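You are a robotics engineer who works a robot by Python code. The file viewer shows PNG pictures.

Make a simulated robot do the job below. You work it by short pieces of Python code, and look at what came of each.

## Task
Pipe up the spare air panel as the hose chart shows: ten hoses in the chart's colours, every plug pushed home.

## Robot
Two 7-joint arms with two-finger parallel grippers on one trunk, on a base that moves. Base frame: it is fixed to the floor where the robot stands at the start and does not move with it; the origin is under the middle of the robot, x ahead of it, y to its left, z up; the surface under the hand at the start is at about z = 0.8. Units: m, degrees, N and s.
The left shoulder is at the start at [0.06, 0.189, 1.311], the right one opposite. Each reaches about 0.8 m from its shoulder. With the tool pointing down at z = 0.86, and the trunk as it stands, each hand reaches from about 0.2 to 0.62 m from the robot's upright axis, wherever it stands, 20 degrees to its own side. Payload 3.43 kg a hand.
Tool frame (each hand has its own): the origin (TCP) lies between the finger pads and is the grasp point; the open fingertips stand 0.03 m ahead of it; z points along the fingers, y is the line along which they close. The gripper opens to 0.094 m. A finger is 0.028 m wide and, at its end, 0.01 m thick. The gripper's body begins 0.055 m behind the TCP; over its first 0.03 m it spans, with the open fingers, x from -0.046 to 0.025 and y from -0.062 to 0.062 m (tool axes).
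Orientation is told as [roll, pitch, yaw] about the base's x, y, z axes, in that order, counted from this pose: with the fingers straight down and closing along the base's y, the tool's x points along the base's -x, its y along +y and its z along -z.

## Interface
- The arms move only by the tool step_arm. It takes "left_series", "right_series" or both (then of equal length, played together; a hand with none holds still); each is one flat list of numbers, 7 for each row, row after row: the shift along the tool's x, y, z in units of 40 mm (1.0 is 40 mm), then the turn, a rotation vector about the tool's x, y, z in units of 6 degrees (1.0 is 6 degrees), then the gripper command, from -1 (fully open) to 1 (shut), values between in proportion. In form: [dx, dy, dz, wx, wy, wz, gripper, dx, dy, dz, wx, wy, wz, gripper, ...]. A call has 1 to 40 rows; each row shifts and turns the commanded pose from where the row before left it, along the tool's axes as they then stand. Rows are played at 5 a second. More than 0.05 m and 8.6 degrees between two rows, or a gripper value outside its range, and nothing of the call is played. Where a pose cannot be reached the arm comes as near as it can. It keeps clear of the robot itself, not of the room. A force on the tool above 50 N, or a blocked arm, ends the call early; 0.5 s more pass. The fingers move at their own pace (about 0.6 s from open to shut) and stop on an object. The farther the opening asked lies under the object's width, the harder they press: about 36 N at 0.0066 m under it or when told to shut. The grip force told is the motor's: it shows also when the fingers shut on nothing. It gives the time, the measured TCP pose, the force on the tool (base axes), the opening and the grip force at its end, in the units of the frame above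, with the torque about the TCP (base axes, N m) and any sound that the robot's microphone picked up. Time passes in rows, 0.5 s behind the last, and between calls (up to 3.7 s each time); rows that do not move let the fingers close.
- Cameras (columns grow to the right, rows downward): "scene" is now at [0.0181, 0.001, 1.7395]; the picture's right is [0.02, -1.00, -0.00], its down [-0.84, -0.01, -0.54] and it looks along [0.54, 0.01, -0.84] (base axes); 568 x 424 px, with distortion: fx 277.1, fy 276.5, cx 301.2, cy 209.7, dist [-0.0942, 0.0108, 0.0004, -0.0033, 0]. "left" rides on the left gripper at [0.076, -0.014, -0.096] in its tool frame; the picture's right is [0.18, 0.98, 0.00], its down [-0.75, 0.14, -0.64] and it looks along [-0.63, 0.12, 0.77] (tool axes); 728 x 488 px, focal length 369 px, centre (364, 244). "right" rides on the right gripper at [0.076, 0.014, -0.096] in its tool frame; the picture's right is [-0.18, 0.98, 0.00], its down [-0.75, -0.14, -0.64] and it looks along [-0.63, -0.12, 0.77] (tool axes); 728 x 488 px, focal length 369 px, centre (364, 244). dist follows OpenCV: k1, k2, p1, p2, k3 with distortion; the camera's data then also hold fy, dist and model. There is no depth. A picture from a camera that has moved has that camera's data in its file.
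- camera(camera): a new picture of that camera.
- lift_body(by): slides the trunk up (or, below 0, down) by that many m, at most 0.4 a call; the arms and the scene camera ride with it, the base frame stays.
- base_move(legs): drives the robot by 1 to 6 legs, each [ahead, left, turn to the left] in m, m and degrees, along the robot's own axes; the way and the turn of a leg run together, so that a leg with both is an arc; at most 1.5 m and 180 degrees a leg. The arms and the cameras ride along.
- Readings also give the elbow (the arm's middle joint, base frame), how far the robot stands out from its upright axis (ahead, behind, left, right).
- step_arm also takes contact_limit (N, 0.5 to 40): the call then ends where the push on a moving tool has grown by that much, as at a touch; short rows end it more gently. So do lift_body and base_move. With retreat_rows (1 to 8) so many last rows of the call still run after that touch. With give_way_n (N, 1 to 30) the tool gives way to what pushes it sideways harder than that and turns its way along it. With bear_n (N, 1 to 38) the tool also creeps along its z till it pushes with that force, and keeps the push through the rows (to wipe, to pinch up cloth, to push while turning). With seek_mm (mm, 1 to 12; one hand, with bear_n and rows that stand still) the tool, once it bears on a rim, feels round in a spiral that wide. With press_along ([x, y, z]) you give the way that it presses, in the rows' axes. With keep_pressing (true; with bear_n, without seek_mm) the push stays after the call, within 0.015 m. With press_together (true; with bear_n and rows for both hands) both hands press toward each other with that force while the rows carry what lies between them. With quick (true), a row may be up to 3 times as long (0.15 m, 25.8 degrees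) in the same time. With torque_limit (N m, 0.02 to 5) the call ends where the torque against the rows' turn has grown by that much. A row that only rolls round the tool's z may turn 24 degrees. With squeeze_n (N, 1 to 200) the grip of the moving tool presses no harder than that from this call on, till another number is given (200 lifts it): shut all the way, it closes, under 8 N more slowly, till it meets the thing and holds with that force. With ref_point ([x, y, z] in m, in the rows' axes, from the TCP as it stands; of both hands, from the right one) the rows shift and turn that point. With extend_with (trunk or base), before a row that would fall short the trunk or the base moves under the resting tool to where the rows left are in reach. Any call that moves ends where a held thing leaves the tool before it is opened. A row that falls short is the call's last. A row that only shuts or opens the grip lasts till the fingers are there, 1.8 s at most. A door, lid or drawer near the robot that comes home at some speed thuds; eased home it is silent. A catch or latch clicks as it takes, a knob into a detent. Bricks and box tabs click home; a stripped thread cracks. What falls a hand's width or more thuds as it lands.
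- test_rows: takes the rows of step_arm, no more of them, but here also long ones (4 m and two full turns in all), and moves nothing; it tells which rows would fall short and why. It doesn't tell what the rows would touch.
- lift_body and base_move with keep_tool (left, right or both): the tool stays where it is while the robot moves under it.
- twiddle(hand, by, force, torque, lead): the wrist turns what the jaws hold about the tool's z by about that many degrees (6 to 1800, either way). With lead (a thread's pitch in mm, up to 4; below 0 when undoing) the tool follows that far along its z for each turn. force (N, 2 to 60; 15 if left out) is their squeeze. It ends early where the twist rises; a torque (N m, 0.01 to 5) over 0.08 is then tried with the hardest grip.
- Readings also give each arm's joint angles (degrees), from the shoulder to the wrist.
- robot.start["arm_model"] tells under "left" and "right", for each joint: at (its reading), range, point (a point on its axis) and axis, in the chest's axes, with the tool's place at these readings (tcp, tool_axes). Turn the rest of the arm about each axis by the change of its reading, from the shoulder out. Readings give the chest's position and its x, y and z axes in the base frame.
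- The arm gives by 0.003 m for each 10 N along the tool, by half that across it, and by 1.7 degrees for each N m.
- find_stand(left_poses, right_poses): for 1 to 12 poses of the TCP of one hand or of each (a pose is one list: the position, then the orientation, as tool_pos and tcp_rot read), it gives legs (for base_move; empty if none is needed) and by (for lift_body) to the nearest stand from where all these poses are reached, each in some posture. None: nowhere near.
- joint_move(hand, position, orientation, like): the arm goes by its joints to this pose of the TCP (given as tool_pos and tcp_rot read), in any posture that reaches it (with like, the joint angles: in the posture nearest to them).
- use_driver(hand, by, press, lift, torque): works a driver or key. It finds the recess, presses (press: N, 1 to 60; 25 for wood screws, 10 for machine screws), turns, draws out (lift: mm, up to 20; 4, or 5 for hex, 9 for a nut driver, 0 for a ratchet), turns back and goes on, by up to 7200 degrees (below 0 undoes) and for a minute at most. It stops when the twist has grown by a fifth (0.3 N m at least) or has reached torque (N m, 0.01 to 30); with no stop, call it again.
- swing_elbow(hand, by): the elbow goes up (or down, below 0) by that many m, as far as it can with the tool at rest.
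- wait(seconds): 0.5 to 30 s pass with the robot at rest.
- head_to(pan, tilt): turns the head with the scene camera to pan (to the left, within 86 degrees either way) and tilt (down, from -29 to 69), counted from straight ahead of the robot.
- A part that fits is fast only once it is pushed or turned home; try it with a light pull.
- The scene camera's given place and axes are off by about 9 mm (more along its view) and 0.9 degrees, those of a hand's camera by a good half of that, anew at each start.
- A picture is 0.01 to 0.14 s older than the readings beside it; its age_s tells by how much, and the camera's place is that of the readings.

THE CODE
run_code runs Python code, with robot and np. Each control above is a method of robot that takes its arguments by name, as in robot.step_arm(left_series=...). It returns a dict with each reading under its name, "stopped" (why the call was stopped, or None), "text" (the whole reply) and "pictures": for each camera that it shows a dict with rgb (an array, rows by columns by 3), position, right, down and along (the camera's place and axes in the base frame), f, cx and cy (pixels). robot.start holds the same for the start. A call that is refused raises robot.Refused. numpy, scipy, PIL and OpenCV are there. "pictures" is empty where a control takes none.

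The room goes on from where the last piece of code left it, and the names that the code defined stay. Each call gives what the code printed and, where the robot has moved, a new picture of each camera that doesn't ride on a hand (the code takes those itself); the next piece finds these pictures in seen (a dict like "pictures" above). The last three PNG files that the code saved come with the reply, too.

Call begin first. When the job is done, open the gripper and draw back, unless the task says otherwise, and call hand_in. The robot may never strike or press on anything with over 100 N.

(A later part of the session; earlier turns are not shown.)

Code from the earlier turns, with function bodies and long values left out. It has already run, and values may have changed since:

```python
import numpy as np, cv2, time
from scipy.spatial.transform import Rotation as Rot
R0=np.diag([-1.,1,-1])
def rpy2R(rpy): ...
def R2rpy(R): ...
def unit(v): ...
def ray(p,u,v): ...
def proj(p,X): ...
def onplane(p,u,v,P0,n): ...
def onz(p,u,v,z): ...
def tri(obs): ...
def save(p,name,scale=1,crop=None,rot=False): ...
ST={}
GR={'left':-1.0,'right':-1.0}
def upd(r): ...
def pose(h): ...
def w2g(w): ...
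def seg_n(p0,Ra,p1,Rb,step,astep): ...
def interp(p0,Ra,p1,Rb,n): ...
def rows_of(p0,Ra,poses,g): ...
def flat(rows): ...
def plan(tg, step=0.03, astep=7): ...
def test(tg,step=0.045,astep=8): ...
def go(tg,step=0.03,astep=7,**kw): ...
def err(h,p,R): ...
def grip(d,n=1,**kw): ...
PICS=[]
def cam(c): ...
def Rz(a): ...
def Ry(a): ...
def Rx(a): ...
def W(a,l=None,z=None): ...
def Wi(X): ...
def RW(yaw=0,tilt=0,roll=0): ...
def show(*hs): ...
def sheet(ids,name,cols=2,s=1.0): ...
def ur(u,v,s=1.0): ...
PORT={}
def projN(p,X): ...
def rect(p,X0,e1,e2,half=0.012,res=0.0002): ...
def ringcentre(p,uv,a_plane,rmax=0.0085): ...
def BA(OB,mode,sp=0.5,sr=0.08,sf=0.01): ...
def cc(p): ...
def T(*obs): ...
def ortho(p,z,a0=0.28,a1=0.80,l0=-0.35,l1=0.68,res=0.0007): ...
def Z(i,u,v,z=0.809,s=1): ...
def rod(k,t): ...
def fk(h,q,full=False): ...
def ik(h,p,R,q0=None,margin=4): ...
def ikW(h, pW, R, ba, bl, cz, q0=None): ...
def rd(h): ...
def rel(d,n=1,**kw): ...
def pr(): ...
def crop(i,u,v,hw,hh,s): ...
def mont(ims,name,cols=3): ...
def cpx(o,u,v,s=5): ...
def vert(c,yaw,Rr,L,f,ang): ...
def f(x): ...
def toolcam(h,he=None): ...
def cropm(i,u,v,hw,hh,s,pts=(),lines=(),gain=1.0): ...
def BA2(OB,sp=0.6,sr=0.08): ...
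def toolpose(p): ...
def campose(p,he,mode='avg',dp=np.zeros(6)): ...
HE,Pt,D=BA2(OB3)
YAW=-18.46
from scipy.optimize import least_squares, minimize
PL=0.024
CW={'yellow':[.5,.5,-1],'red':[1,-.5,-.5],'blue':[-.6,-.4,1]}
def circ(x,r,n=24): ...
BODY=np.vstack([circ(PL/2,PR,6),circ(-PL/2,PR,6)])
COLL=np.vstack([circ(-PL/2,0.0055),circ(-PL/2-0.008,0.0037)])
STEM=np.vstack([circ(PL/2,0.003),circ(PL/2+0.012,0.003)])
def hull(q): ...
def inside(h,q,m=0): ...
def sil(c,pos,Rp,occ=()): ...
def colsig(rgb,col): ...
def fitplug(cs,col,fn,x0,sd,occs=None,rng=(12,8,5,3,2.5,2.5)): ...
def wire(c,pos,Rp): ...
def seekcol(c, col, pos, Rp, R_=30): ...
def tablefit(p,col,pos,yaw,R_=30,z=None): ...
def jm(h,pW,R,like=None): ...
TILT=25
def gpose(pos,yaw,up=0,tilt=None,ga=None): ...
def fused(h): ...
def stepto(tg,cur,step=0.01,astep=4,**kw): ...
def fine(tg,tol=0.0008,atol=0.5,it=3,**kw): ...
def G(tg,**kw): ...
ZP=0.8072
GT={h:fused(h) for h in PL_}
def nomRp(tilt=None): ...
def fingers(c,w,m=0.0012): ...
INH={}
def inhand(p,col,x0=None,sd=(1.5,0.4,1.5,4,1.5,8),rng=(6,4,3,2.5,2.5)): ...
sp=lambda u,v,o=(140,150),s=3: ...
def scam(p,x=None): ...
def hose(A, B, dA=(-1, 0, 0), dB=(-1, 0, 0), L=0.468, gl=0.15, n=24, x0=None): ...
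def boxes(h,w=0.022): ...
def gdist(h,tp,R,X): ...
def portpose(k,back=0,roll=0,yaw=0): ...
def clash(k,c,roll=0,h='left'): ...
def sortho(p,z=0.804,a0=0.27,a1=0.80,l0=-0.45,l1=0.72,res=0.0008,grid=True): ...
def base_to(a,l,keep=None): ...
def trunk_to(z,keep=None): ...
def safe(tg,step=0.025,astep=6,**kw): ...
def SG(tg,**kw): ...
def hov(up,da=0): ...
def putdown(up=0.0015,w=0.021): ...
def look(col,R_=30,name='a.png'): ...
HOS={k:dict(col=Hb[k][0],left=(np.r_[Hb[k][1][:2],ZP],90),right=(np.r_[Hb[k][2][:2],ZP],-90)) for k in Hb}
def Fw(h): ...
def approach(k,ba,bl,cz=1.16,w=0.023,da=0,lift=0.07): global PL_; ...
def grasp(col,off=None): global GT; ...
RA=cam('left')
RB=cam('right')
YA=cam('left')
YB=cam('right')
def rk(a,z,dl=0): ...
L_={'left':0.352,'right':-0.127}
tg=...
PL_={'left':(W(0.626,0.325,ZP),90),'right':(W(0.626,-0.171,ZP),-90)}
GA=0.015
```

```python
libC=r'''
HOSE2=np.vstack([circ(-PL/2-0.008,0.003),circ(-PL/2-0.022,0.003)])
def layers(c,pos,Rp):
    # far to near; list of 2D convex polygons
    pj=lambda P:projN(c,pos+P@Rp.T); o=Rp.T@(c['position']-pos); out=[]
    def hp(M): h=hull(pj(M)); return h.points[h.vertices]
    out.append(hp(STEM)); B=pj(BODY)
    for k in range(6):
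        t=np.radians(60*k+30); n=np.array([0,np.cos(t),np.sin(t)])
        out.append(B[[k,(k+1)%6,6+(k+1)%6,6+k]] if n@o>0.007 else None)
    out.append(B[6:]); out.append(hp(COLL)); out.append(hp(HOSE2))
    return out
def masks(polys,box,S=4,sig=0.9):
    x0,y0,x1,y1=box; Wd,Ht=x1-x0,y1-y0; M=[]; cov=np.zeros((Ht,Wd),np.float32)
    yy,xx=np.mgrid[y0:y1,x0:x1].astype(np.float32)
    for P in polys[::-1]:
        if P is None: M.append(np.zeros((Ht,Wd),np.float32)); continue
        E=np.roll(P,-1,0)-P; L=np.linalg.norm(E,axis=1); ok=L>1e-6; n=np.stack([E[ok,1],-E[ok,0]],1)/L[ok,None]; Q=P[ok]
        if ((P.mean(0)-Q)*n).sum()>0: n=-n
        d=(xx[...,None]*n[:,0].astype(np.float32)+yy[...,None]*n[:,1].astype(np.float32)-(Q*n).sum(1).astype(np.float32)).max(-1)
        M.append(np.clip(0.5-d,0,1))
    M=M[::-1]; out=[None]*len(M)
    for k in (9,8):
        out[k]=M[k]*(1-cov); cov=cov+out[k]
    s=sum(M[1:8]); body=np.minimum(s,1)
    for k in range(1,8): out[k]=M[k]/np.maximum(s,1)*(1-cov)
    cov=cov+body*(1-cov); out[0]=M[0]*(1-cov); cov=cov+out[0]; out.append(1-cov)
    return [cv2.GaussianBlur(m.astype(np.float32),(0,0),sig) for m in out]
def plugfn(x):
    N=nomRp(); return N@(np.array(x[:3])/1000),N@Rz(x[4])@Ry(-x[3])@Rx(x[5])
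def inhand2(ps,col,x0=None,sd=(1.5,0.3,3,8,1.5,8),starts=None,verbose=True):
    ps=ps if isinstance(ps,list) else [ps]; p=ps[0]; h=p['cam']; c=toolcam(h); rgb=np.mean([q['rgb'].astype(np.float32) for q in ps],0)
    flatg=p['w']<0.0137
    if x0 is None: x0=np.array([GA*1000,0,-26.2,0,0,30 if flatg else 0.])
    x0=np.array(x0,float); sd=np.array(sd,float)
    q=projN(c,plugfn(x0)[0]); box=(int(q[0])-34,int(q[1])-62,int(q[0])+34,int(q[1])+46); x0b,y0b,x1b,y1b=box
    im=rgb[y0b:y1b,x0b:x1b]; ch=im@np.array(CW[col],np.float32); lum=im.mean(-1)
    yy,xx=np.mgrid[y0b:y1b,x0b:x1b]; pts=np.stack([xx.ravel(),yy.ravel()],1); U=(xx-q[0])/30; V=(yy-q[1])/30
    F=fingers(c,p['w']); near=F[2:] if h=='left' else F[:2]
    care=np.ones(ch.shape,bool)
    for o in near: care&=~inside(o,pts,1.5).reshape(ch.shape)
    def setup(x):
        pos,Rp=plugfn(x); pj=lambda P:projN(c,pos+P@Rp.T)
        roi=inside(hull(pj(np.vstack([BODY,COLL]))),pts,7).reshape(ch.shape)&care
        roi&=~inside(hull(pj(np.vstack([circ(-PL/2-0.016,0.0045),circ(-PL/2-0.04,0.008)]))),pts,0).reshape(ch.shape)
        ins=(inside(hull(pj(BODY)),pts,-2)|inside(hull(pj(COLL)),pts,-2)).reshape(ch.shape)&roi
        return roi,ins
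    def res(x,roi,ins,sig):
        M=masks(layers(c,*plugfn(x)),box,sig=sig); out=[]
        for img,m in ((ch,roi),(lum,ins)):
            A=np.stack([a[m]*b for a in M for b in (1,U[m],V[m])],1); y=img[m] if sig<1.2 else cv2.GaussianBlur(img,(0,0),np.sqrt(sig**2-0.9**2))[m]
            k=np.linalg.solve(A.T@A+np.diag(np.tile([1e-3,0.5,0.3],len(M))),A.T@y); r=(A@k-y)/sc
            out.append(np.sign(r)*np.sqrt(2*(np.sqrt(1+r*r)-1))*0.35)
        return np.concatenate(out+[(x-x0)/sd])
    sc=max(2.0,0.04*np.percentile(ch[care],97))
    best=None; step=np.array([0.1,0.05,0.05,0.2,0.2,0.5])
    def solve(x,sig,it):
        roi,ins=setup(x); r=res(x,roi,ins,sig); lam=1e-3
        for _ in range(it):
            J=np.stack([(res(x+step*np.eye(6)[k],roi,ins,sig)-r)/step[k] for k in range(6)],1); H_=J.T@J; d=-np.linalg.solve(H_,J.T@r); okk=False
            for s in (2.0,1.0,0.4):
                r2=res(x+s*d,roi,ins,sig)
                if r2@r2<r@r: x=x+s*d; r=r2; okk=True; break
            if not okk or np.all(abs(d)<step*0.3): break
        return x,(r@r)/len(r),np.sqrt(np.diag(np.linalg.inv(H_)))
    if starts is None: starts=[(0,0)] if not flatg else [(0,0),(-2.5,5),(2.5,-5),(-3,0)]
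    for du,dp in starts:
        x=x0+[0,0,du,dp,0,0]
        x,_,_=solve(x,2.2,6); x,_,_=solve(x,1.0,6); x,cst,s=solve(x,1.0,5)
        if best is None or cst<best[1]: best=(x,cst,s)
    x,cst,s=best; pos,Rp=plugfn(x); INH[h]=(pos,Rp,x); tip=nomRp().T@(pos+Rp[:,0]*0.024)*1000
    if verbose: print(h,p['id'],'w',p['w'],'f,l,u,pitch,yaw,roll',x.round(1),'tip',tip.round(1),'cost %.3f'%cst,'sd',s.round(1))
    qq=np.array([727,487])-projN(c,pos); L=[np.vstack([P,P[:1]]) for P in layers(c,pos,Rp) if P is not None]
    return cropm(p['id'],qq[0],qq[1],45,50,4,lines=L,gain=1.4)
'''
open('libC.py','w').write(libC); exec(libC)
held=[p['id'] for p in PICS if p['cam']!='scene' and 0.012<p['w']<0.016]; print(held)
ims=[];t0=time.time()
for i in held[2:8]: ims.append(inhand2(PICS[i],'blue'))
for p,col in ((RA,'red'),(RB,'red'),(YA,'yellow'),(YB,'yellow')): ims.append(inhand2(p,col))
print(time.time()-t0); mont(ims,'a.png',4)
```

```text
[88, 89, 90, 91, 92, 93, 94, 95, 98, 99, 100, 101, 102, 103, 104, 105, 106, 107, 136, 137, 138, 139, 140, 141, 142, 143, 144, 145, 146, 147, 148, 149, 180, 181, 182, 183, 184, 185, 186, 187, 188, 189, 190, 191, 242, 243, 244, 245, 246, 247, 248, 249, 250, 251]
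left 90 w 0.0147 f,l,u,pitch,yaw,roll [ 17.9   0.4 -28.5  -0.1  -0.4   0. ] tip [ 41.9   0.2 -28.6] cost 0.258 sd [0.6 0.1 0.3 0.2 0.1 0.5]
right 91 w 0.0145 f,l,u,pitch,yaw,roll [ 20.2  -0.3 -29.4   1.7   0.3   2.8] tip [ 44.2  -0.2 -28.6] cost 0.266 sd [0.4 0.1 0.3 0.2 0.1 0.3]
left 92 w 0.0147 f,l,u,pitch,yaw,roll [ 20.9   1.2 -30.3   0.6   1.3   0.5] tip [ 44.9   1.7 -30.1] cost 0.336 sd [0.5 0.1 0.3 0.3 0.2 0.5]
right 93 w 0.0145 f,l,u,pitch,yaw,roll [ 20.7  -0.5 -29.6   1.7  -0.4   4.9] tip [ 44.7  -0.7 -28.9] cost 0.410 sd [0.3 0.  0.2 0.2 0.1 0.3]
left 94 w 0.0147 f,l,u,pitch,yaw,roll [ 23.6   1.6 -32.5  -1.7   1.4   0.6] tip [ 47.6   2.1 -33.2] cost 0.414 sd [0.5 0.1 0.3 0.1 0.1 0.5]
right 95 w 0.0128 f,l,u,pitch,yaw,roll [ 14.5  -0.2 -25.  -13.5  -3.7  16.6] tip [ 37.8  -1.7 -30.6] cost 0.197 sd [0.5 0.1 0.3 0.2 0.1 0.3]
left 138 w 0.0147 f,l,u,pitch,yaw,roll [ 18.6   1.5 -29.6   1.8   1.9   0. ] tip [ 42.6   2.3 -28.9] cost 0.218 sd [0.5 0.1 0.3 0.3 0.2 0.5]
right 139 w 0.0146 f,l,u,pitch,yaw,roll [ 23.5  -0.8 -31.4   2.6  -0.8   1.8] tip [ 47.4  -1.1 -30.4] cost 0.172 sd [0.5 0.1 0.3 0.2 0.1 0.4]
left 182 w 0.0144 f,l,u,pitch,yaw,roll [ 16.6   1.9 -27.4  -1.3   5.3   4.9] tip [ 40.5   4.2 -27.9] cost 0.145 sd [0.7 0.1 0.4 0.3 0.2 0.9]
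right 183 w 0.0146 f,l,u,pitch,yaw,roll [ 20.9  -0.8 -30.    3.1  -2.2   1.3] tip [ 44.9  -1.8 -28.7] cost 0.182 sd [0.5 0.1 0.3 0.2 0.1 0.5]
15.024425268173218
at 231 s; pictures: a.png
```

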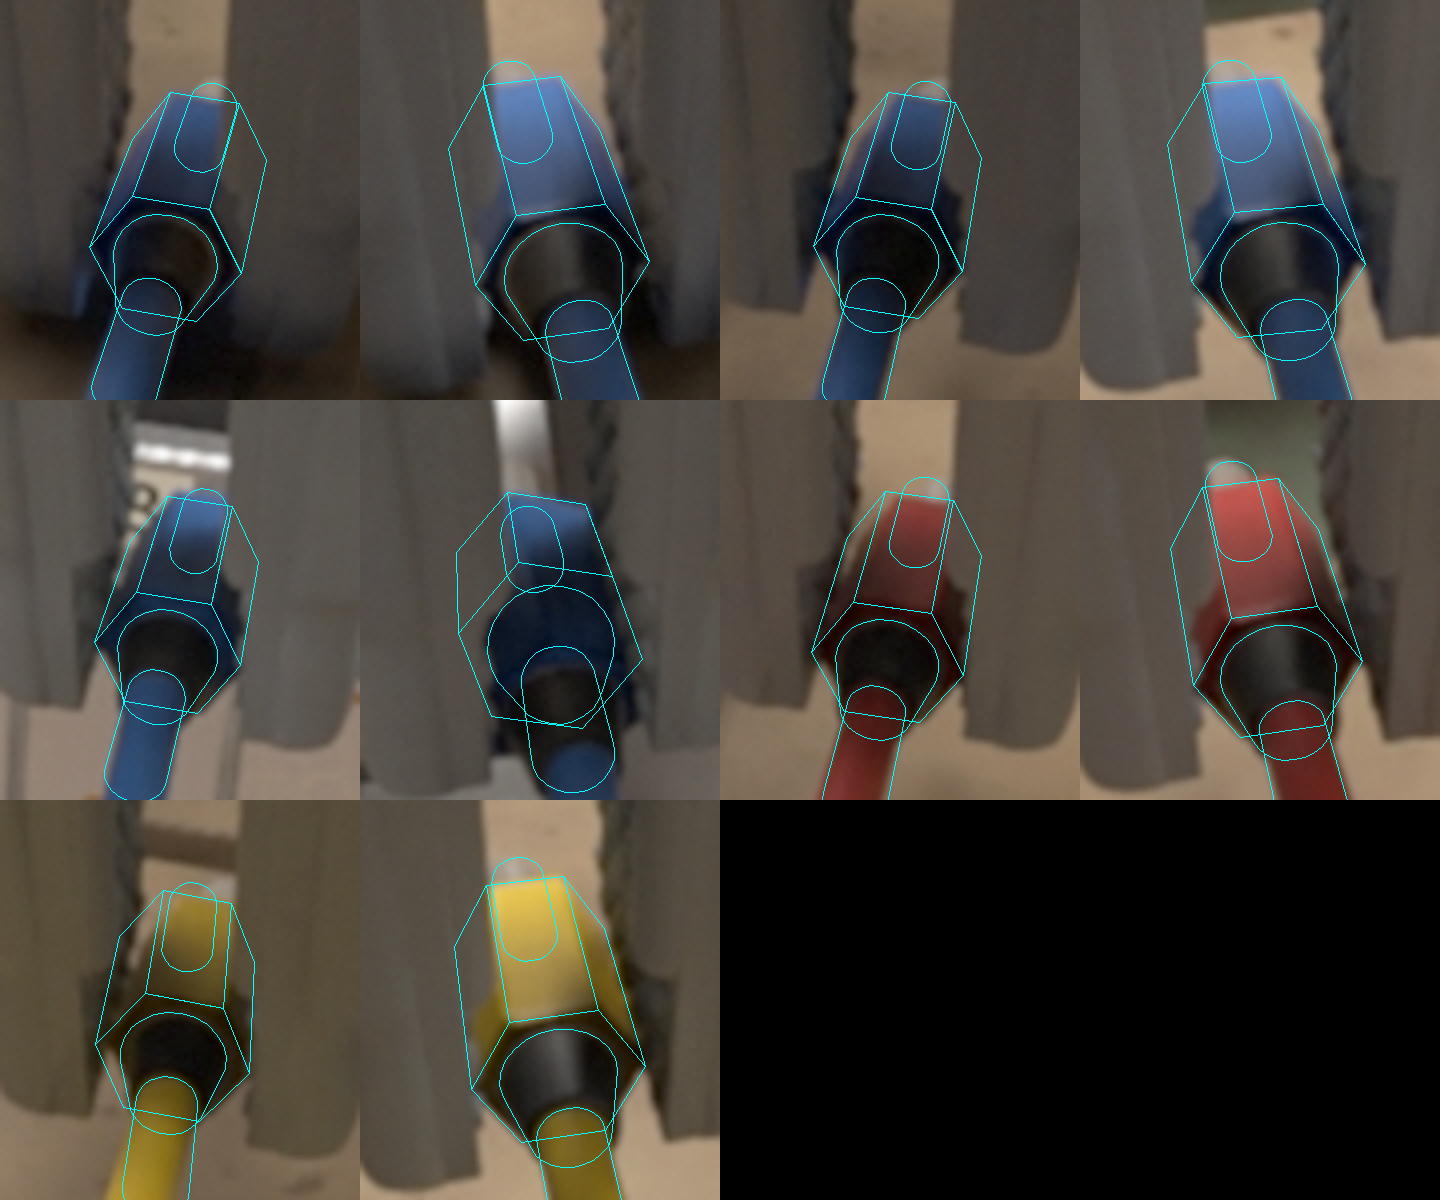

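```python
libC=libC.replace("sd=(1.5,0.3,3,8,1.5,8)","sd=(0.08,0.05,3,8,0.1,1.5)")
libC=libC.replace("k=np.linalg.solve(A.T@A+np.diag(np.tile([1e-3,0.5,0.3],len(M))),A.T@y)","lam=np.tile([1e-3,0.5,0.3],len(M))\n            if img is ch: lam[0:3]=30; lam[24:27]=300\n            k=np.linalg.solve(A.T@A+np.diag(lam),A.T@y)")
libC=libC.replace("[(0,0),(-2.5,5),(2.5,-5),(-3,0)]","[(0,0),(-2,7),(2,-5),(-3,0),(2,5)]")
open('libC.py','w').write(libC); exec(libC)
ims=[];t0=time.time()
for i in held[2:8]: ims.append(inhand2(PICS[i],'blue',x0=[14.2,0,-26,0,0,30 if PICS[i]['w']<0.0137 else 0]))
for p,col,f_ in ((RA,'red',14),(RB,'red',15.3),(YA,'yellow',15.5),(YB,'yellow',15.2)): ims.append(inhand2(p,col,x0=[f_,0,-26,0,0,0]))
print(time.time()-t0); mont(ims,'a.png',4)
```

```text
left 90 w 0.0147 f,l,u,pitch,yaw,roll [ 14.2  -0.  -26.5  -1.6  -0.    0.5] tip [ 38.2  -0.  -27.2] cost 0.300 sd [0.1 0.  0.1 0.2 0.1 0.5]
right 91 w 0.0145 f,l,u,pitch,yaw,roll [ 14.3   0.2 -26.   -0.6   0.1   1.4] tip [ 38.3   0.2 -26.2] cost 0.288 sd [0.1 0.  0.1 0.1 0.1 0.3]
left 92 w 0.0147 f,l,u,pitch,yaw,roll [ 14.2   0.1 -26.5  -1.6  -0.    1. ] tip [ 38.2   0.1 -27.2] cost 0.338 sd [0.1 0.  0.1 0.2 0.1 0.4]
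right 93 w 0.0145 f,l,u,pitch,yaw,roll [ 14.3   0.  -26.   -0.5  -0.1   2.7] tip [ 38.3  -0.  -26.2] cost 0.476 sd [0.1 0.  0.1 0.1 0.1 0.3]
left 94 w 0.0147 f,l,u,pitch,yaw,roll [ 14.3   0.1 -26.4  -1.7  -0.    1.1] tip [ 38.3   0.1 -27.1] cost 0.426 sd [0.1 0.  0.1 0.1 0.1 0.4]
right 95 w 0.0128 f,l,u,pitch,yaw,roll [ 14.2  -0.1 -25.1 -10.8  -0.1  20.7] tip [ 37.8  -0.1 -29.5] cost 0.297 sd [0.1 0.  0.1 0.1 0.1 0.4]
left 138 w 0.0147 f,l,u,pitch,yaw,roll [ 14.    0.2 -26.9   0.2  -0.1  -0.7] tip [ 38.    0.1 -26.8] cost 0.218 sd [0.1 0.  0.1 0.2 0.1 0.7]
right 139 w 0.0146 f,l,u,pitch,yaw,roll [ 15.4   0.1 -26.7  -0.1  -0.    1.1] tip [ 39.4   0.1 -26.7] cost 0.205 sd [0.1 0.  0.1 0.1 0.1 0.4]
left 182 w 0.0144 f,l,u,pitch,yaw,roll [ 15.5   0.  -26.5  -1.2   0.1  -0.8] tip [ 39.5   0.1 -27. ] cost 0.125 sd [0.1 0.  0.1 0.2 0.1 0.8]
right 183 w 0.0146 f,l,u,pitch,yaw,roll [ 15.3   0.  -26.6   1.5  -0.3   4.4] tip [ 39.3  -0.1 -26. ] cost 0.220 sd [0.1 0.  0.1 0.1 0.1 0.4]
14.233558893203735
at 231 s; pictures: a.png
```

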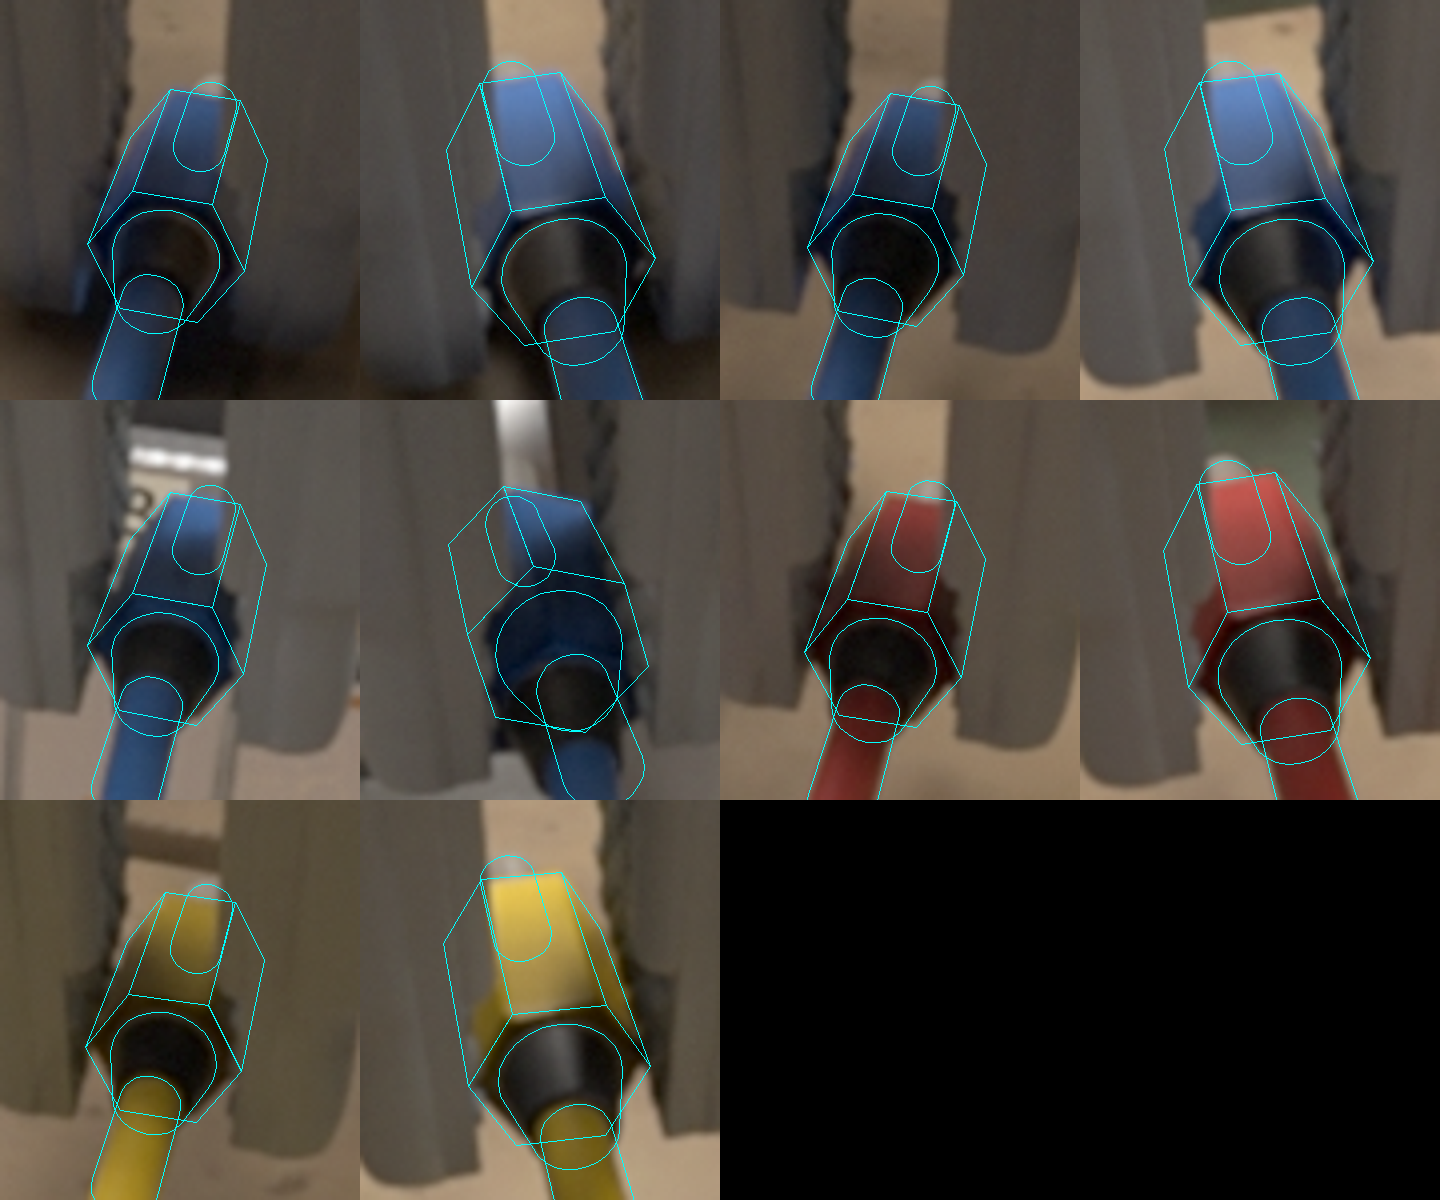

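```python
libC=libC.replace("        if best is None or cst<best[1]","        if len(starts)>1:\n            R0_=care&(abs(U)<0.8)&(V>-1.2)&(V<1.3); r_=res(x,R0_,R0_&(V>-0.5)&(V<0.4)&(abs(U)<0.4),1.0); cst=(r_@r_)/len(r_)\n        if best is None or cst<best[1]")
libC=libC.replace("[(0,0),(-2,7),(2,-5),(-3,0),(2,5)]","[(0,0),(-2,7),(-3,12),(2,-5),(-3,0),(2,5)]")
open('libC.py','w').write(libC); exec(libC)
im=inhand2(PICS[95],'blue',x0=[14.2,0,-26,0,0,30])
HOS[4]['left']=(W(0.594,0.452,ZP),90); HOS[4]['right']=(W(0.593,-0.0445,ZP),-90)
approach(4,0.09,0.20)
im.save('c.png')
```

```text
right 95 w 0.0128 f,l,u,pitch,yaw,roll [ 14.2  -0.1 -25.1 -10.8  -0.1  20.7] tip [ 37.8  -0.1 -29.5] cost 0.337 sd [0.1 0.  0.1 0.1 0.1 0.4]
base None [0.0917 0.1995 1.1654] -18.0
left W [0.5922 0.4396 0.8706] rpy [  0.  -25.3  90.1] F [-0.4  0.1 -0.2] w 0.0236 gf 0.1 j [-5.1, 49.8, 24.3, 77.2, -42.4, 39.0, 130.8]
right W [ 0.5908 -0.0299  0.8703] rpy [  0.  -24.9 -90. ] F [-0.7  0.8  0.8] w 0.0233 gf 0.1 j [-5.6, 51.7, 19.5, 81.1, -42.4, 38.4, 132.1]
left plug [0.5939 0.4538 0.8072] moved [-0.1  1.8] yaw 90.1 0.26 88 99
right plug [ 0.5933 -0.0434  0.8072] moved [0.3 1.1] yaw -90.2 0.25 102 118
at 235 s; pictures: scene, b.png, a.png, c.png
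```

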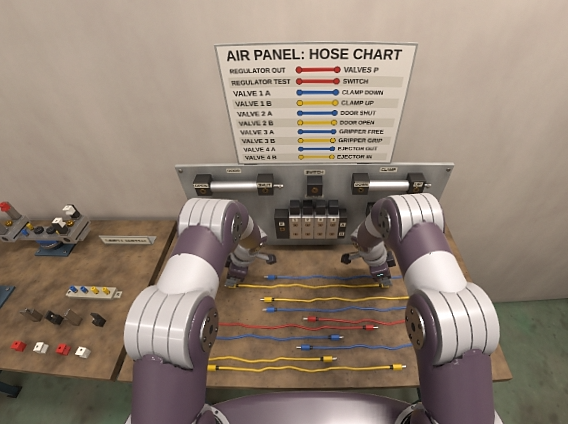

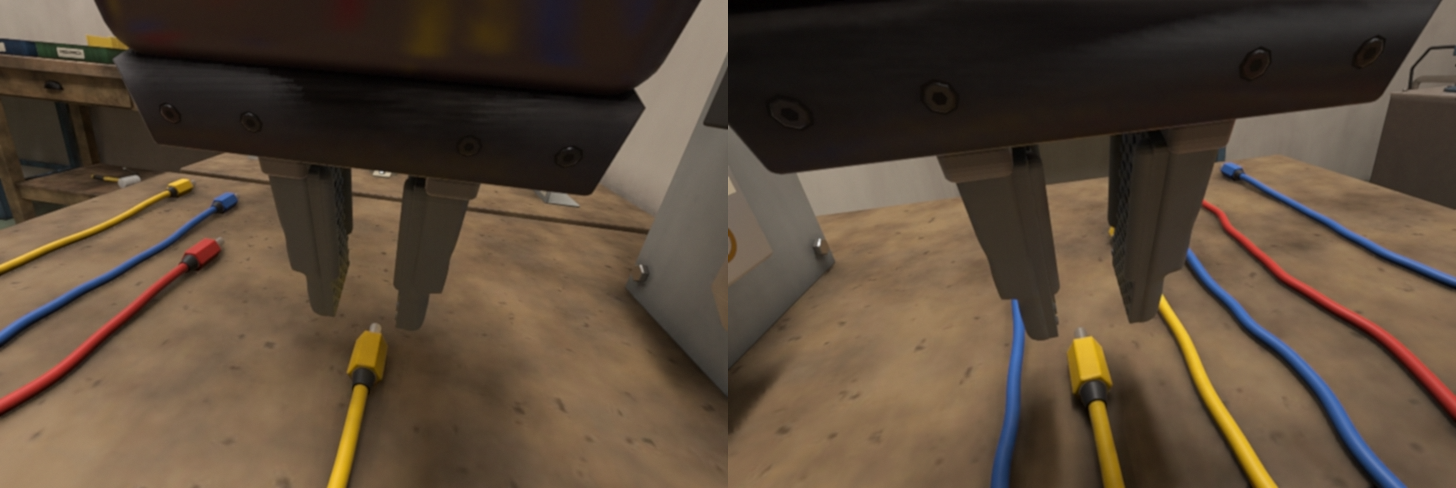

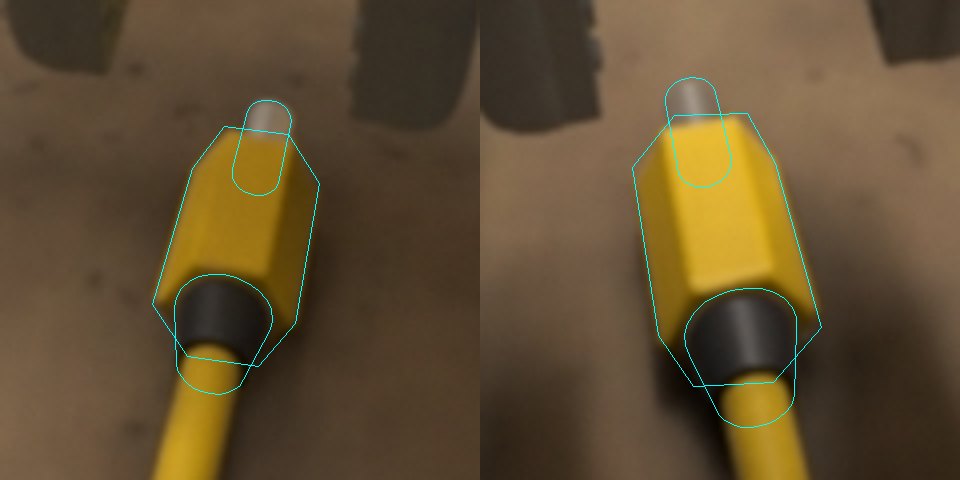

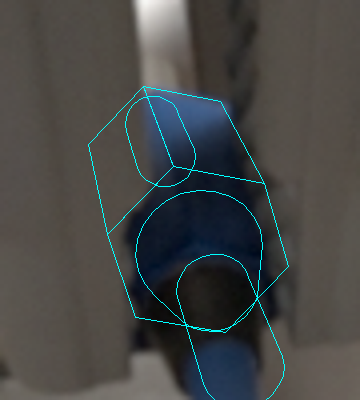

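```python
libD=r'''
FW={}
def measure_grasp(col):
    ims=[]
    for h in PL_:
        g=(nomRp().T@GT[h][1].T@(PL_[h][0]-GT[h][0])*1000); p=cam(h)
        ims.append(inhand2(p,col,x0=[g[0],0,-26.3,0,0,0],sd=(1,0.05,0.05,0.5,0.1,1.5))); FW[h]=0.5*(INH[h][2][0]+g[0])
    print(FW); return ims
def measure(col,hs=('left','right'),**kw):
    ims=[]
    for h in hs:
        p=cam(h); ims.append(inhand2(p,col,x0=[FW[h],0,-26.3,0,0,30 if p['w']<0.0137 else 0],**kw))
    return ims
def plugW(h):
    tp,tR=pose(h); pos,Rp,_=INH[h]; return Wi(tp+tR@pos)
def tcp_for(pW,yaw,roll=0):
    Rr=Rz(YAW+yaw)@Rx(roll); return W(pW)+Rr@np.array([-0.015,0,0.0263]),Rr@Ry(-TILT)@R0
def swing(a,l,z,dend=0.26):
    # plug centres about (a,l,z); yaw from +-90 to 0
    tg={'left':[],'right':[]}
    for th in (0,25,50,70,90):
        t=np.radians(th); d=(0.456*np.sinc(t/np.pi)+0.04*np.cos(t))*0.975
        if th==90: d=dend
        if th==70: d=min(d,0.5*(dend+0.42))
        for h,s in (('left',1),('right',-1)): tg[h].append(tcp_for([a,l+s*d/2,z],s*(90-th)))
    safe(tg,step=0.025,astep=6)
'''
open('libD.py','w').write(libD); exec(libD)
grasp('yellow'); ims=measure_grasp('yellow')
rel({'left':[0,-0.004,0.05],'right':[0,0.004,0.05]},n=3)
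swing(0.60,0.20,0.98,0.22); show()
base_to(0.06,0.075); trunk_to(1.10,keep='both'); show()
ims+=measure('yellow'); mont(ims,'a.png',4); sheet([len(PICS)-2,len(PICS)-1],'b.png')
```

```text
{'left': (array([ 1. ,  1. , -1.4]), array([ 0.3, -0.1,  0.1])), 'right': (array([-0.2, -0.2,  0.7]), array([-0.1,  0.1, -0.1]))}
{'left': (array([ 0.3, -0.5, -1.7]), array([0.3, 0.3, 0.3])), 'right': (array([ 0.1,  0.9, -0.2]), array([-0.1, -0.1,  0.4]))}
left touch [0.5927 0.4394 0.8336] [ 0.8 -0.7  2.3]
right touch [ 0.5944 -0.0296  0.8328] [2.1 0.1 2.9]
left w 0.0143 by grasp [ 13.7  -0.1 -25.2]
right w 0.015 by grasp [ 13.8   0.4 -26.1]
left 284 w 0.0143 f,l,u,pitch,yaw,roll [ 12.2   0.1 -26.3   0.   -0.   -0. ] tip [ 36.2   0.1 -26.3] cost 0.194 sd [0.1 0.  0.  0.1 0.1 0.6]
right 285 w 0.015 f,l,u,pitch,yaw,roll [ 14.5   0.  -26.4  -0.4  -0.    4.9] tip [ 38.5   0.  -26.5] cost 0.162 sd [0.1 0.  0.  0.1 0.1 0.3]
{'left': np.float64(12.926248626684032), 'right': np.float64(14.143720854593392)}
left W [0.5838 0.3096 1.004 ] rpy [  0.3 -24.8   0.4] F [ 0.4 -1.2  0.6] w 0.0143 gf 35.6 j [-13.3, 23.6, 16.8, 109.7, -46.2, 8.1, 58.1]
right W [0.5853 0.0885 1.0067] rpy [ -0.1 -25.   -0.2] F [ 0.6  0.1 -0.1] w 0.015 gf 35.9 j [-12.3, 25.8, 12.2, 112.7, -49.6, 7.3, 60.9]
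base None [0.0643 0.0736 1.1659] -18.5
trunk None 1.1044
left W [0.5579 0.1849 1.0054] rpy [  0.2 -24.8  -0. ] F [ 0.2 -0.7  0. ] w 0.0143 gf 36.8 j [-13.1, 17.9, 11.4, 110.4, -19.4, 16.9, 30.2]
right W [ 0.5598 -0.0381  1.0078] rpy [  0.3 -25.3   0.2] F [ 0.1  0.1 -0.5] w 0.015 gf 35.3 j [-12.1, 18.4, 9.7, 112.0, -18.9, 15.9, 29.3]
left 286 w 0.0143 f,l,u,pitch,yaw,roll [ 13.    0.1 -26.5   0.3   0.   -1.8] tip [ 37.    0.1 -26.3] cost 0.224 sd [0.1 0.  0.1 0.1 0.1 0.5]
right 287 w 0.015 f,l,u,pitch,yaw,roll [ 14.3   0.1 -26.1  -1.2  -0.1   4.5] tip [ 38.3   0.1 -26.6] cost 0.203 sd [0.1 0.  0.1 0.1 0.1 0.3]
at 257 s; pictures: scene, a.png, b.png
```

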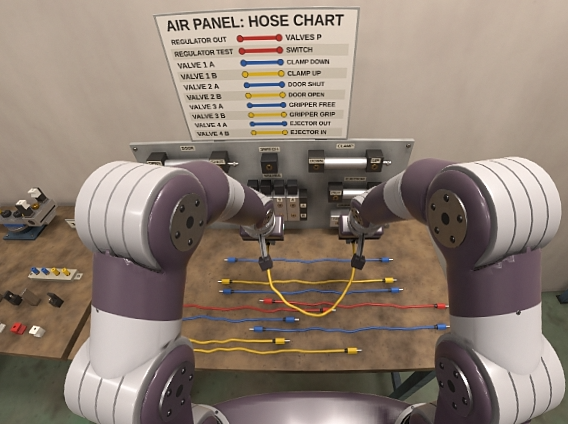

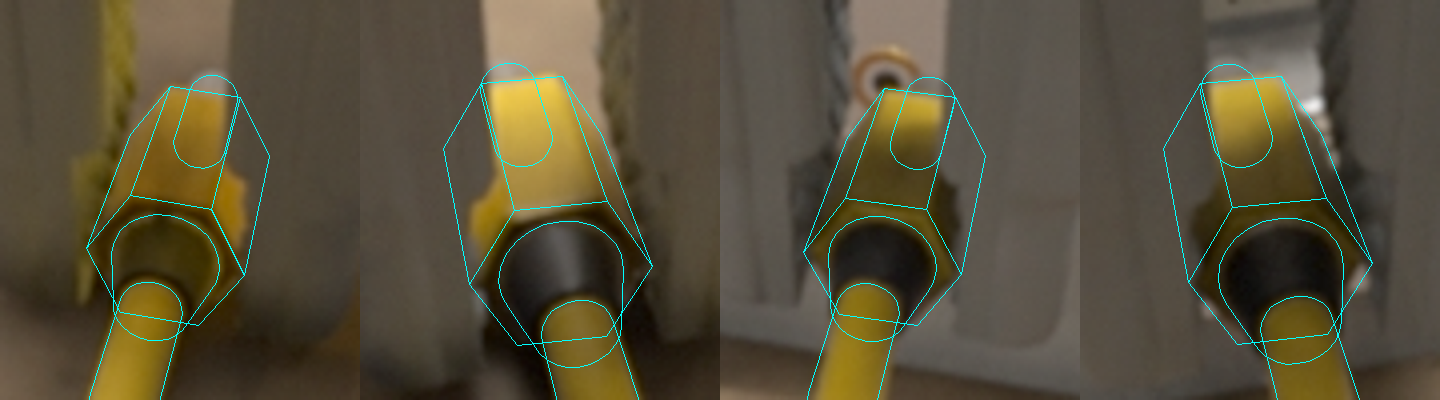

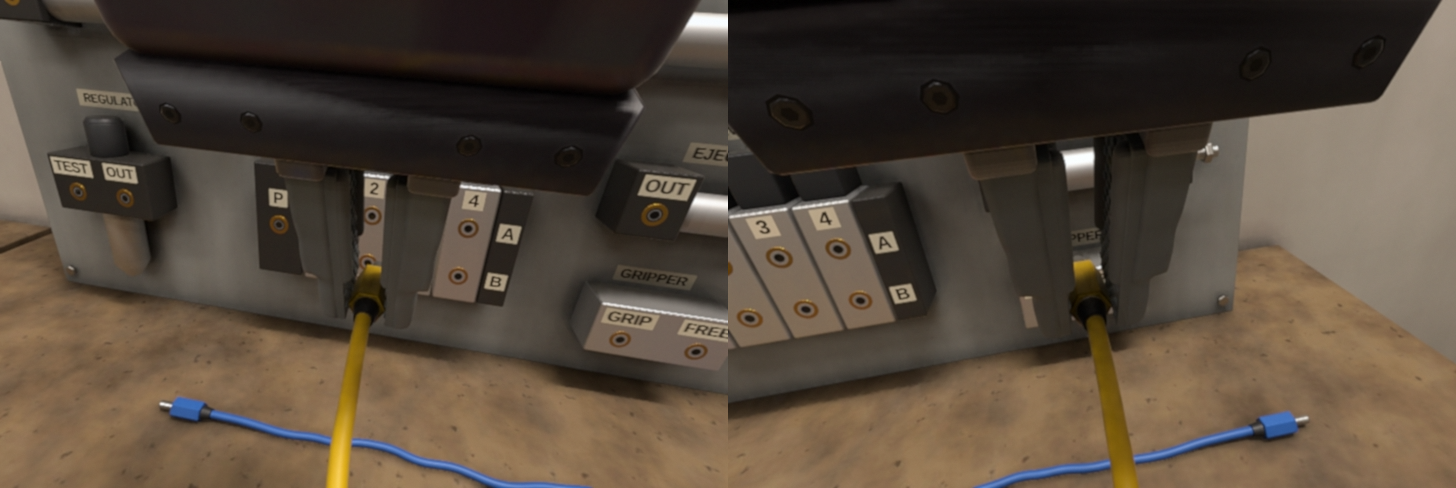

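```python
libE=r'''
DONE=set()
def gripmask(h,w):
    c=toolcam(h); return fingers(c,w,0.002)+[hull(projN(c,np.array([[x,y,z] for x in(-.025,.025) for y in(-.049,.049) for z in(-.052,-.075)])))]
def localize(p,verbose=True):
    c=cc(p); M=gripmask(p['cam'],p['w']); obs=[]
    for k in PORT:
        if k in DONE: continue
        if (PORT[k]-c['position'])@c['along']<0.05: continue
        t=np.arange(12)*np.pi/6; ring=projN(c,PORT[k]+0.009*(np.cos(t)[:,None]*W(0,1,0)+np.sin(t)[:,None]*np.array([0,0,1.])))
        if ring[:,0].min()<3 or ring[:,0].max()>724 or ring[:,1].min()<3 or ring[:,1].max()>484: continue
        if any(inside(o,ring,2).any() for o in M): continue
        q,X,cst,x=ringcentre(c,projN(c,PORT[k]),Wi(PORT[k])[0])
        if cst<0.13 and np.linalg.norm(x)<4: obs.append((k,q))
    tp,tR=toolpose(p)
    if obs:
        sd=np.array([.5,.5,.5,.07,.07,.07])
        r=least_squares(lambda d:np.concatenate([(projN(campose(p,HE[p['cam']],dp=d),PORT[k])-q)/0.3 for k,q in obs]+[d/sd]),np.zeros(6),loss='soft_l1',f_scale=2); d=r.x
        Rd=Rot.from_rotvec(np.radians(d[3:])).as_matrix(); o=c['position']; tp=o+d[:3]/1000+Rd@(tp-o); tR=Rd@tR
        if verbose: print(' ',p['cam'],'ports',[k for k,_ in obs],'corr',(Wi(tp-toolpose(p)[0])*1000).round(1),'res',(r.fun[:-6]*0.3).round(1))
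    return tp,tR
def aimpose(h,k,gap,roll=0,off=(0,0),yaw=0,pitch=0):
    pos,Rp,x=INH[h]; Rt=Rz(YAW+yaw)@Ry(-pitch)@Rx(roll)@(nomRp()@Ry(-x[3])).T
    tip=PORT[k]+W(-gap,off[0],off[1]); return tip-Rt@(pos+Rp[:,0]*0.024),Rt
def tiperr(h,k,cur=None,verbose=False):
    tp,tR=cur or localize(cam(h),verbose); pos,Rp,x=INH[h]
    d=Wi(tR@Rp[:,0]); return Wi(tp+tR@(pos+Rp[:,0]*0.024)-PORT[k])*1000,np.degrees([d[1],d[2]])
def servo(h,k,gap,roll=0,it=4,tol=0.6,**kw):
    for i in range(it+1):
        cur=localize(cam(h),verbose=(i==0)); e,ang=tiperr(h,k,cur); tg=aimpose(h,k,gap,roll,**kw)
        eo=e[1:]-np.array(kw.get('off',(0,0)))*1000
        print(' ',h,k,'tip',e.round(1),'ang',ang.round(1),'F',Fw(h).round(1))
        if (np.linalg.norm(eo)<tol and abs(e[0]+gap*1000)<1.5 and np.degrees(Rot.from_matrix(tg[1]@cur[1].T).magnitude())<0.8) or i==it: break
        r=stepto({h:tg},{h:cur},step=0.004,contact_limit=3)
        if r['stopped']: break
    return e
'''
open('libE.py','w').write(libE); exec(libE)
TG={'left':'B3','right':'GRIP'}
safe({h:[aimpose(h,TG[h],0.06),aimpose(h,TG[h],0.025)] for h in TG},step=0.015); show()
servo('left','B3',0.004)
a=cam('left');b=cam('right'); sheet([a['id'],b['id']],'b.png'); print(tiperr('right','GRIP',verbose=True))
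```

```text
left W [0.666  0.1635 0.9333] rpy [  0.1 -24.8  -0. ] F [ 0.4 -0.7  0.6] w 0.0143 gf 36.5 j [-12.6, 43.0, 8.3, 84.7, -15.6, 20.3, 25.8]
right W [ 0.6637 -0.0192  0.8946] rpy [  0.1 -26.1   0.1] F [0.3 0.2 0.7] w 0.015 gf 35.8 j [-11.7, 45.7, 10.5, 86.1, -23.9, 13.0, 34.0]
  left ports ['B1'] corr [ 0.3 -0.5  0.1] res [-0.1  0. ]
  left B3 tip [-24.2  -1.8  -2.7] ang [0. 0.] F [ 0.4 -0.7  0.6]
  left B3 tip [-4.1 -0.1  1.3] ang [0. 0.] F [ 0.5  0.1 -0.1]
  left B3 tip [-3.6 -0.3 -0.1] ang [ 0.1 -0.1] F [-0.3 -0.2 -0.9]
(array([-24.6714,   0.0895,  -1.906 ]), array([ 0.0242, -0.0529]))
at 262 s; pictures: scene, b.png
```

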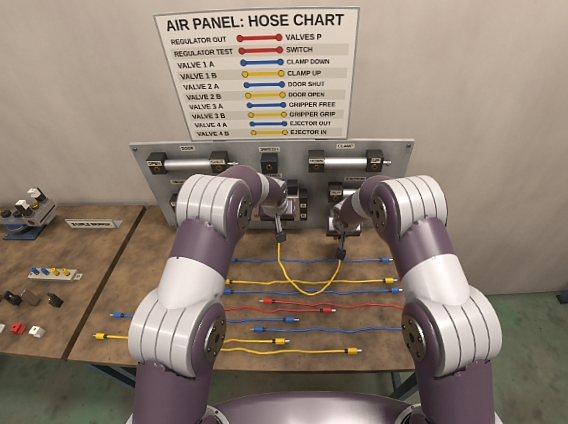

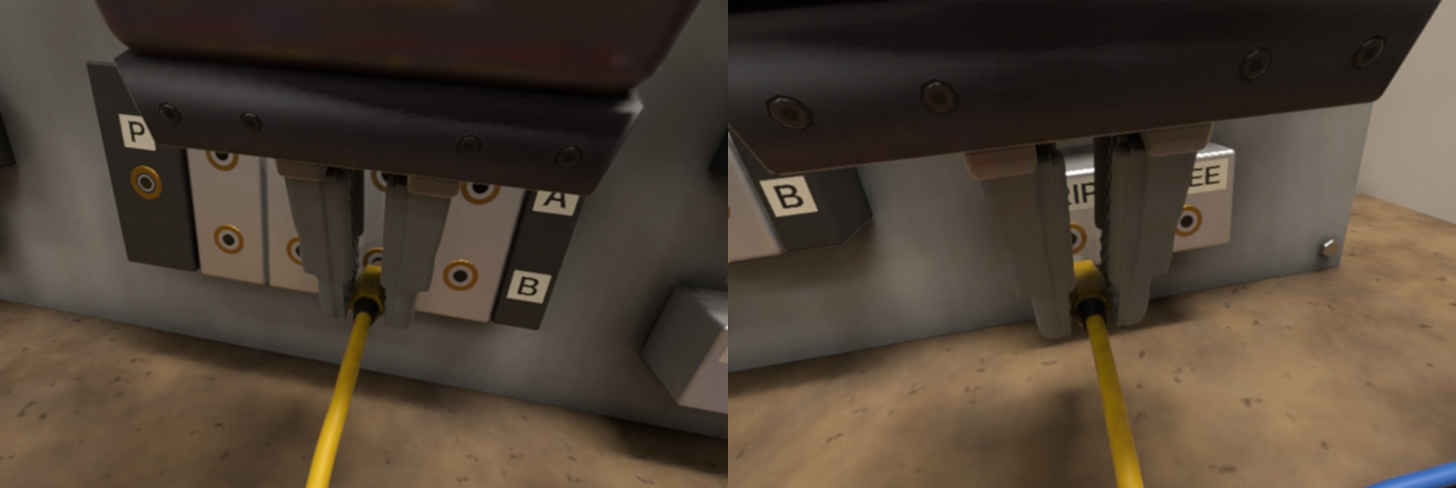

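```python
def sounds(r): return [l for l in r['text'].split('\n') if any(w in l.lower() for w in ('sound','click','heard','thud','microphone'))]
def creep(h,k,n,d=0.001,fmax=8):
    for i in range(n):
        r=upd(robot.step_arm(**{h+'_series':[*map(float,pose(h)[1].T@W(d,0,0)/0.04),0,0,0,GR[h]]+[0,0,0,0,0,0,GR[h]]*2}))
        e,ang=tiperr(h,k); print('  tip',e.round(1),'F',Fw(h).round(1),'T',Wi(ST[h+'_wrist_torque']).round(2),'w',ST[h+'_width'],sounds(r),r['stopped'] or '')
        if abs(Fw(h)[0])>fmax or np.linalg.norm(Fw(h)[1:])>8 or r['stopped']: break
    return r
r=creep('left','B3',14); print(r['text'])
a=cam('left'); cropm(a['id'],365,280,70,70,6,gain=1.3).save('a.png')
```

```text
tip [-2.6  0.7 -0.3] F [ 0.1  0.1 -0.1] T [-0.01  0.01  0.01] w 0.0143 [] 
  tip [-1.5 -0.4 -1.3] F [ 0.4 -0.2 -0.4] T [-0.05 -0.02  0.03] w 0.0143 [] 
  tip [-0.4 -0.3 -0.3] F [-1.3  0.4 -0.4] T [-0.06 -0.02  0.04] w 0.0143 [] 
  tip [-0.4 -0.3 -0.3] F [-0.   0.1  0.2] T [0.03 0.02 0.02] w 0.0143 [] 
  tip [ 0.5 -0.4  0.6] F [-0.2 -0.3 -0.7] T [-0.01 -0.    0.02] w 0.0143 [] 
  tip [ 1.5 -0.2 -0.3] F [-0.3  0.4 -1. ] T [-0.    0.06  0.  ] w 0.0143 [] 
  tip [ 2.1 -0.2 -0.2] F [-2.5  0.5 -2.9] T [-0.04  0.12  0.  ] w 0.0143 [] 
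  tip [ 2.4 -0.2 -0.2] F [-3.8 -0.5 -2.7] T [-0.01  0.11  0.  ] w 0.0143 [] 
  tip [ 3.3 -0.  -0.3] F [-4.  -1.7 -2.6] T [-0.03  0.14 -0.05] w 0.0143 [] 
  tip [ 5.2 -0.1 -0.2] F [-4.  -2.7 -2.7] T [-0.04  0.15 -0.1 ] w 0.0143 [] 
  tip [ 5.9 -0.1 -0.3] F [-5.  -2.2 -2.5] T [-0.02  0.22 -0.06] w 0.0143 [] 
  tip [ 6.2 -0.1 -0.3] F [-6.3 -1.8  0.3] T [-0.03  0.16 -0.08] w 0.0143 [] 
  tip [ 6.4 -0.1 -0.3] F [-6.7 -1.7 -0.6] T [-0.06  0.19 -0.05] w 0.0143 [] 
  tip [ 7.  -0.  -0.4] F [-8.8 -1.8 -0.2] T [-0.05  0.21 -0.11] w 0.0143 [] 
time: 271.4
left_tool_pos: [0.7152, -0.063, 0.9366]
left_tcp_rot: [-0.3, -24.3, -18.3]
left_force: [-8.9, 1.1, -0.2]
left_mean force: [-7.97, 0.45, -0.33]
left_wrist_torque: [0.02, 0.21, -0.11]
left_width: 0.0143
left_gripper_force: 36.3
left_joint angles: [-11.3, 49.5, 4.8, 75.7, -9.4, 26.4, 18.6]
left_elbow: [0.4349, 0.0789, 1.2738]
right_tool_pos: [0.6229, -0.2288, 0.8957]
right_tcp_rot: [0.1, -26.2, -18.4]
right_force: [0.2, -1.0, -0.1]
right_mean force: [0.48, 0.51, -0.47]
right_wrist_torque: [0.01, -0.03, 0.02]
right_width: 0.015
right_gripper_force: 35.6
right_joint angles: [-11.6, 45.9, 10.4, 86.0, -23.7, 13.0, 33.9]
right_elbow: [0.346, -0.1786, 1.2732]
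left joints allow a turn about the tool's z of: [190.0, -150.0]
trunk travel left (down, up): [-0.676, 0.314]
robot x, y, heading: [0.0817, 0.0508, -18.5]
stands out: [0.661, 0.254, 0.266, 0.266]
chest position: [0.0841, 0.0492, 1.1044]
chest axes: [[0.9503, -0.3114, -0.0015], [0.3114, 0.9503, 0.0003], [0.0013, -0.0007, 1.0]]
head pan, tilt: [-0.1, 44.9]
at 271 s; pictures: scene, a.png
```

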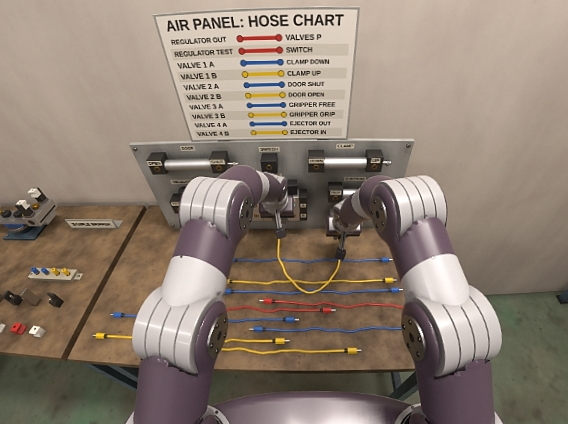

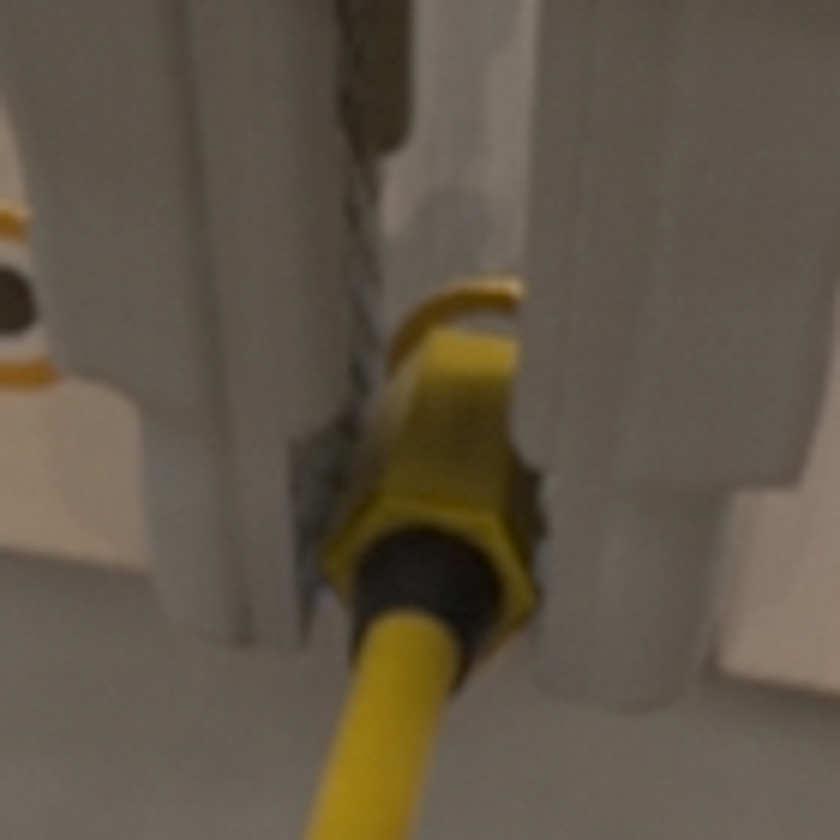

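```python
r=creep('left','B3',14,fmax=24)
a=cam('left'); im1=cropm(a['id'],365,280,70,70,5,gain=1.3); ims=measure('yellow',['left'],sd=(1,0.05,0.3,8,0.1,1.5)); mont([im1]+ims,'a.png',2)
```

```text
tip [ 7.6 -0.  -0.4] F [-9.8 -1.8  0.7] T [-0.05  0.25 -0.08] w 0.0143 [] 
  tip [ 8.  -0.  -0.4] F [-11.1  -1.8   2.1] T [-0.01  0.23 -0.03] w 0.0143 [] 
  tip [ 8.3 -0.1 -0.3] F [-12.8  -1.2  -0.1] T [-0.04  0.32 -0.05] w 0.0143 [] 
  tip [ 8.5 -0.1 -0.3] F [-12.6  -2.8  -0.2] T [-0.03  0.31 -0.06] w 0.0143 [] 
  tip [11.9 -0.  -0.3] F [-10.5  -2.1  -0.3] T [-0.03  0.25 -0.03] w 0.0143 ['heard: snap'] 
  tip [11.9 -0.  -0.3] F [-11.4   0.2  -0.7] T [-0.04  0.25 -0.06] w 0.0143 [] 
  tip [11.9 -0.  -0.3] F [-14.   -2.3   0.8] T [-0.05  0.25 -0.04] w 0.0143 [] 
  tip [12.  -0.  -0.5] F [-15.5  -1.8  -1.4] T [-0.02  0.33  0.02] w 0.0143 [] 
  tip [11.9 -0.  -0.4] F [-18.8  -2.3  -1.7] T [-0.12  0.4  -0.17] w 0.0143 [] 
  tip [11.8 -0.  -0.4] F [-21.1  -1.3   0.1] T [0.03 0.41 0.06] w 0.0143 [] 
  tip [11.8 -0.  -0.4] F [-22.5  -4.    0.9] T [-0.12  0.42 -0.09] w 0.0143 [] 
  tip [11.9 -0.  -0.4] F [-24.7  -2.9   0.9] T [-0.08  0.43 -0.05] w 0.0143 [] 
left 322 w 0.0143 f,l,u,pitch,yaw,roll [ 14.2   0.2 -26.2   3.5  -0.1  -3. ] tip [ 38.2   0.1 -24.8] cost 0.224 sd [0.3 0.  0.2 0.2 0.1 0.6]
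at 280 s; pictures: scene, a.png
```

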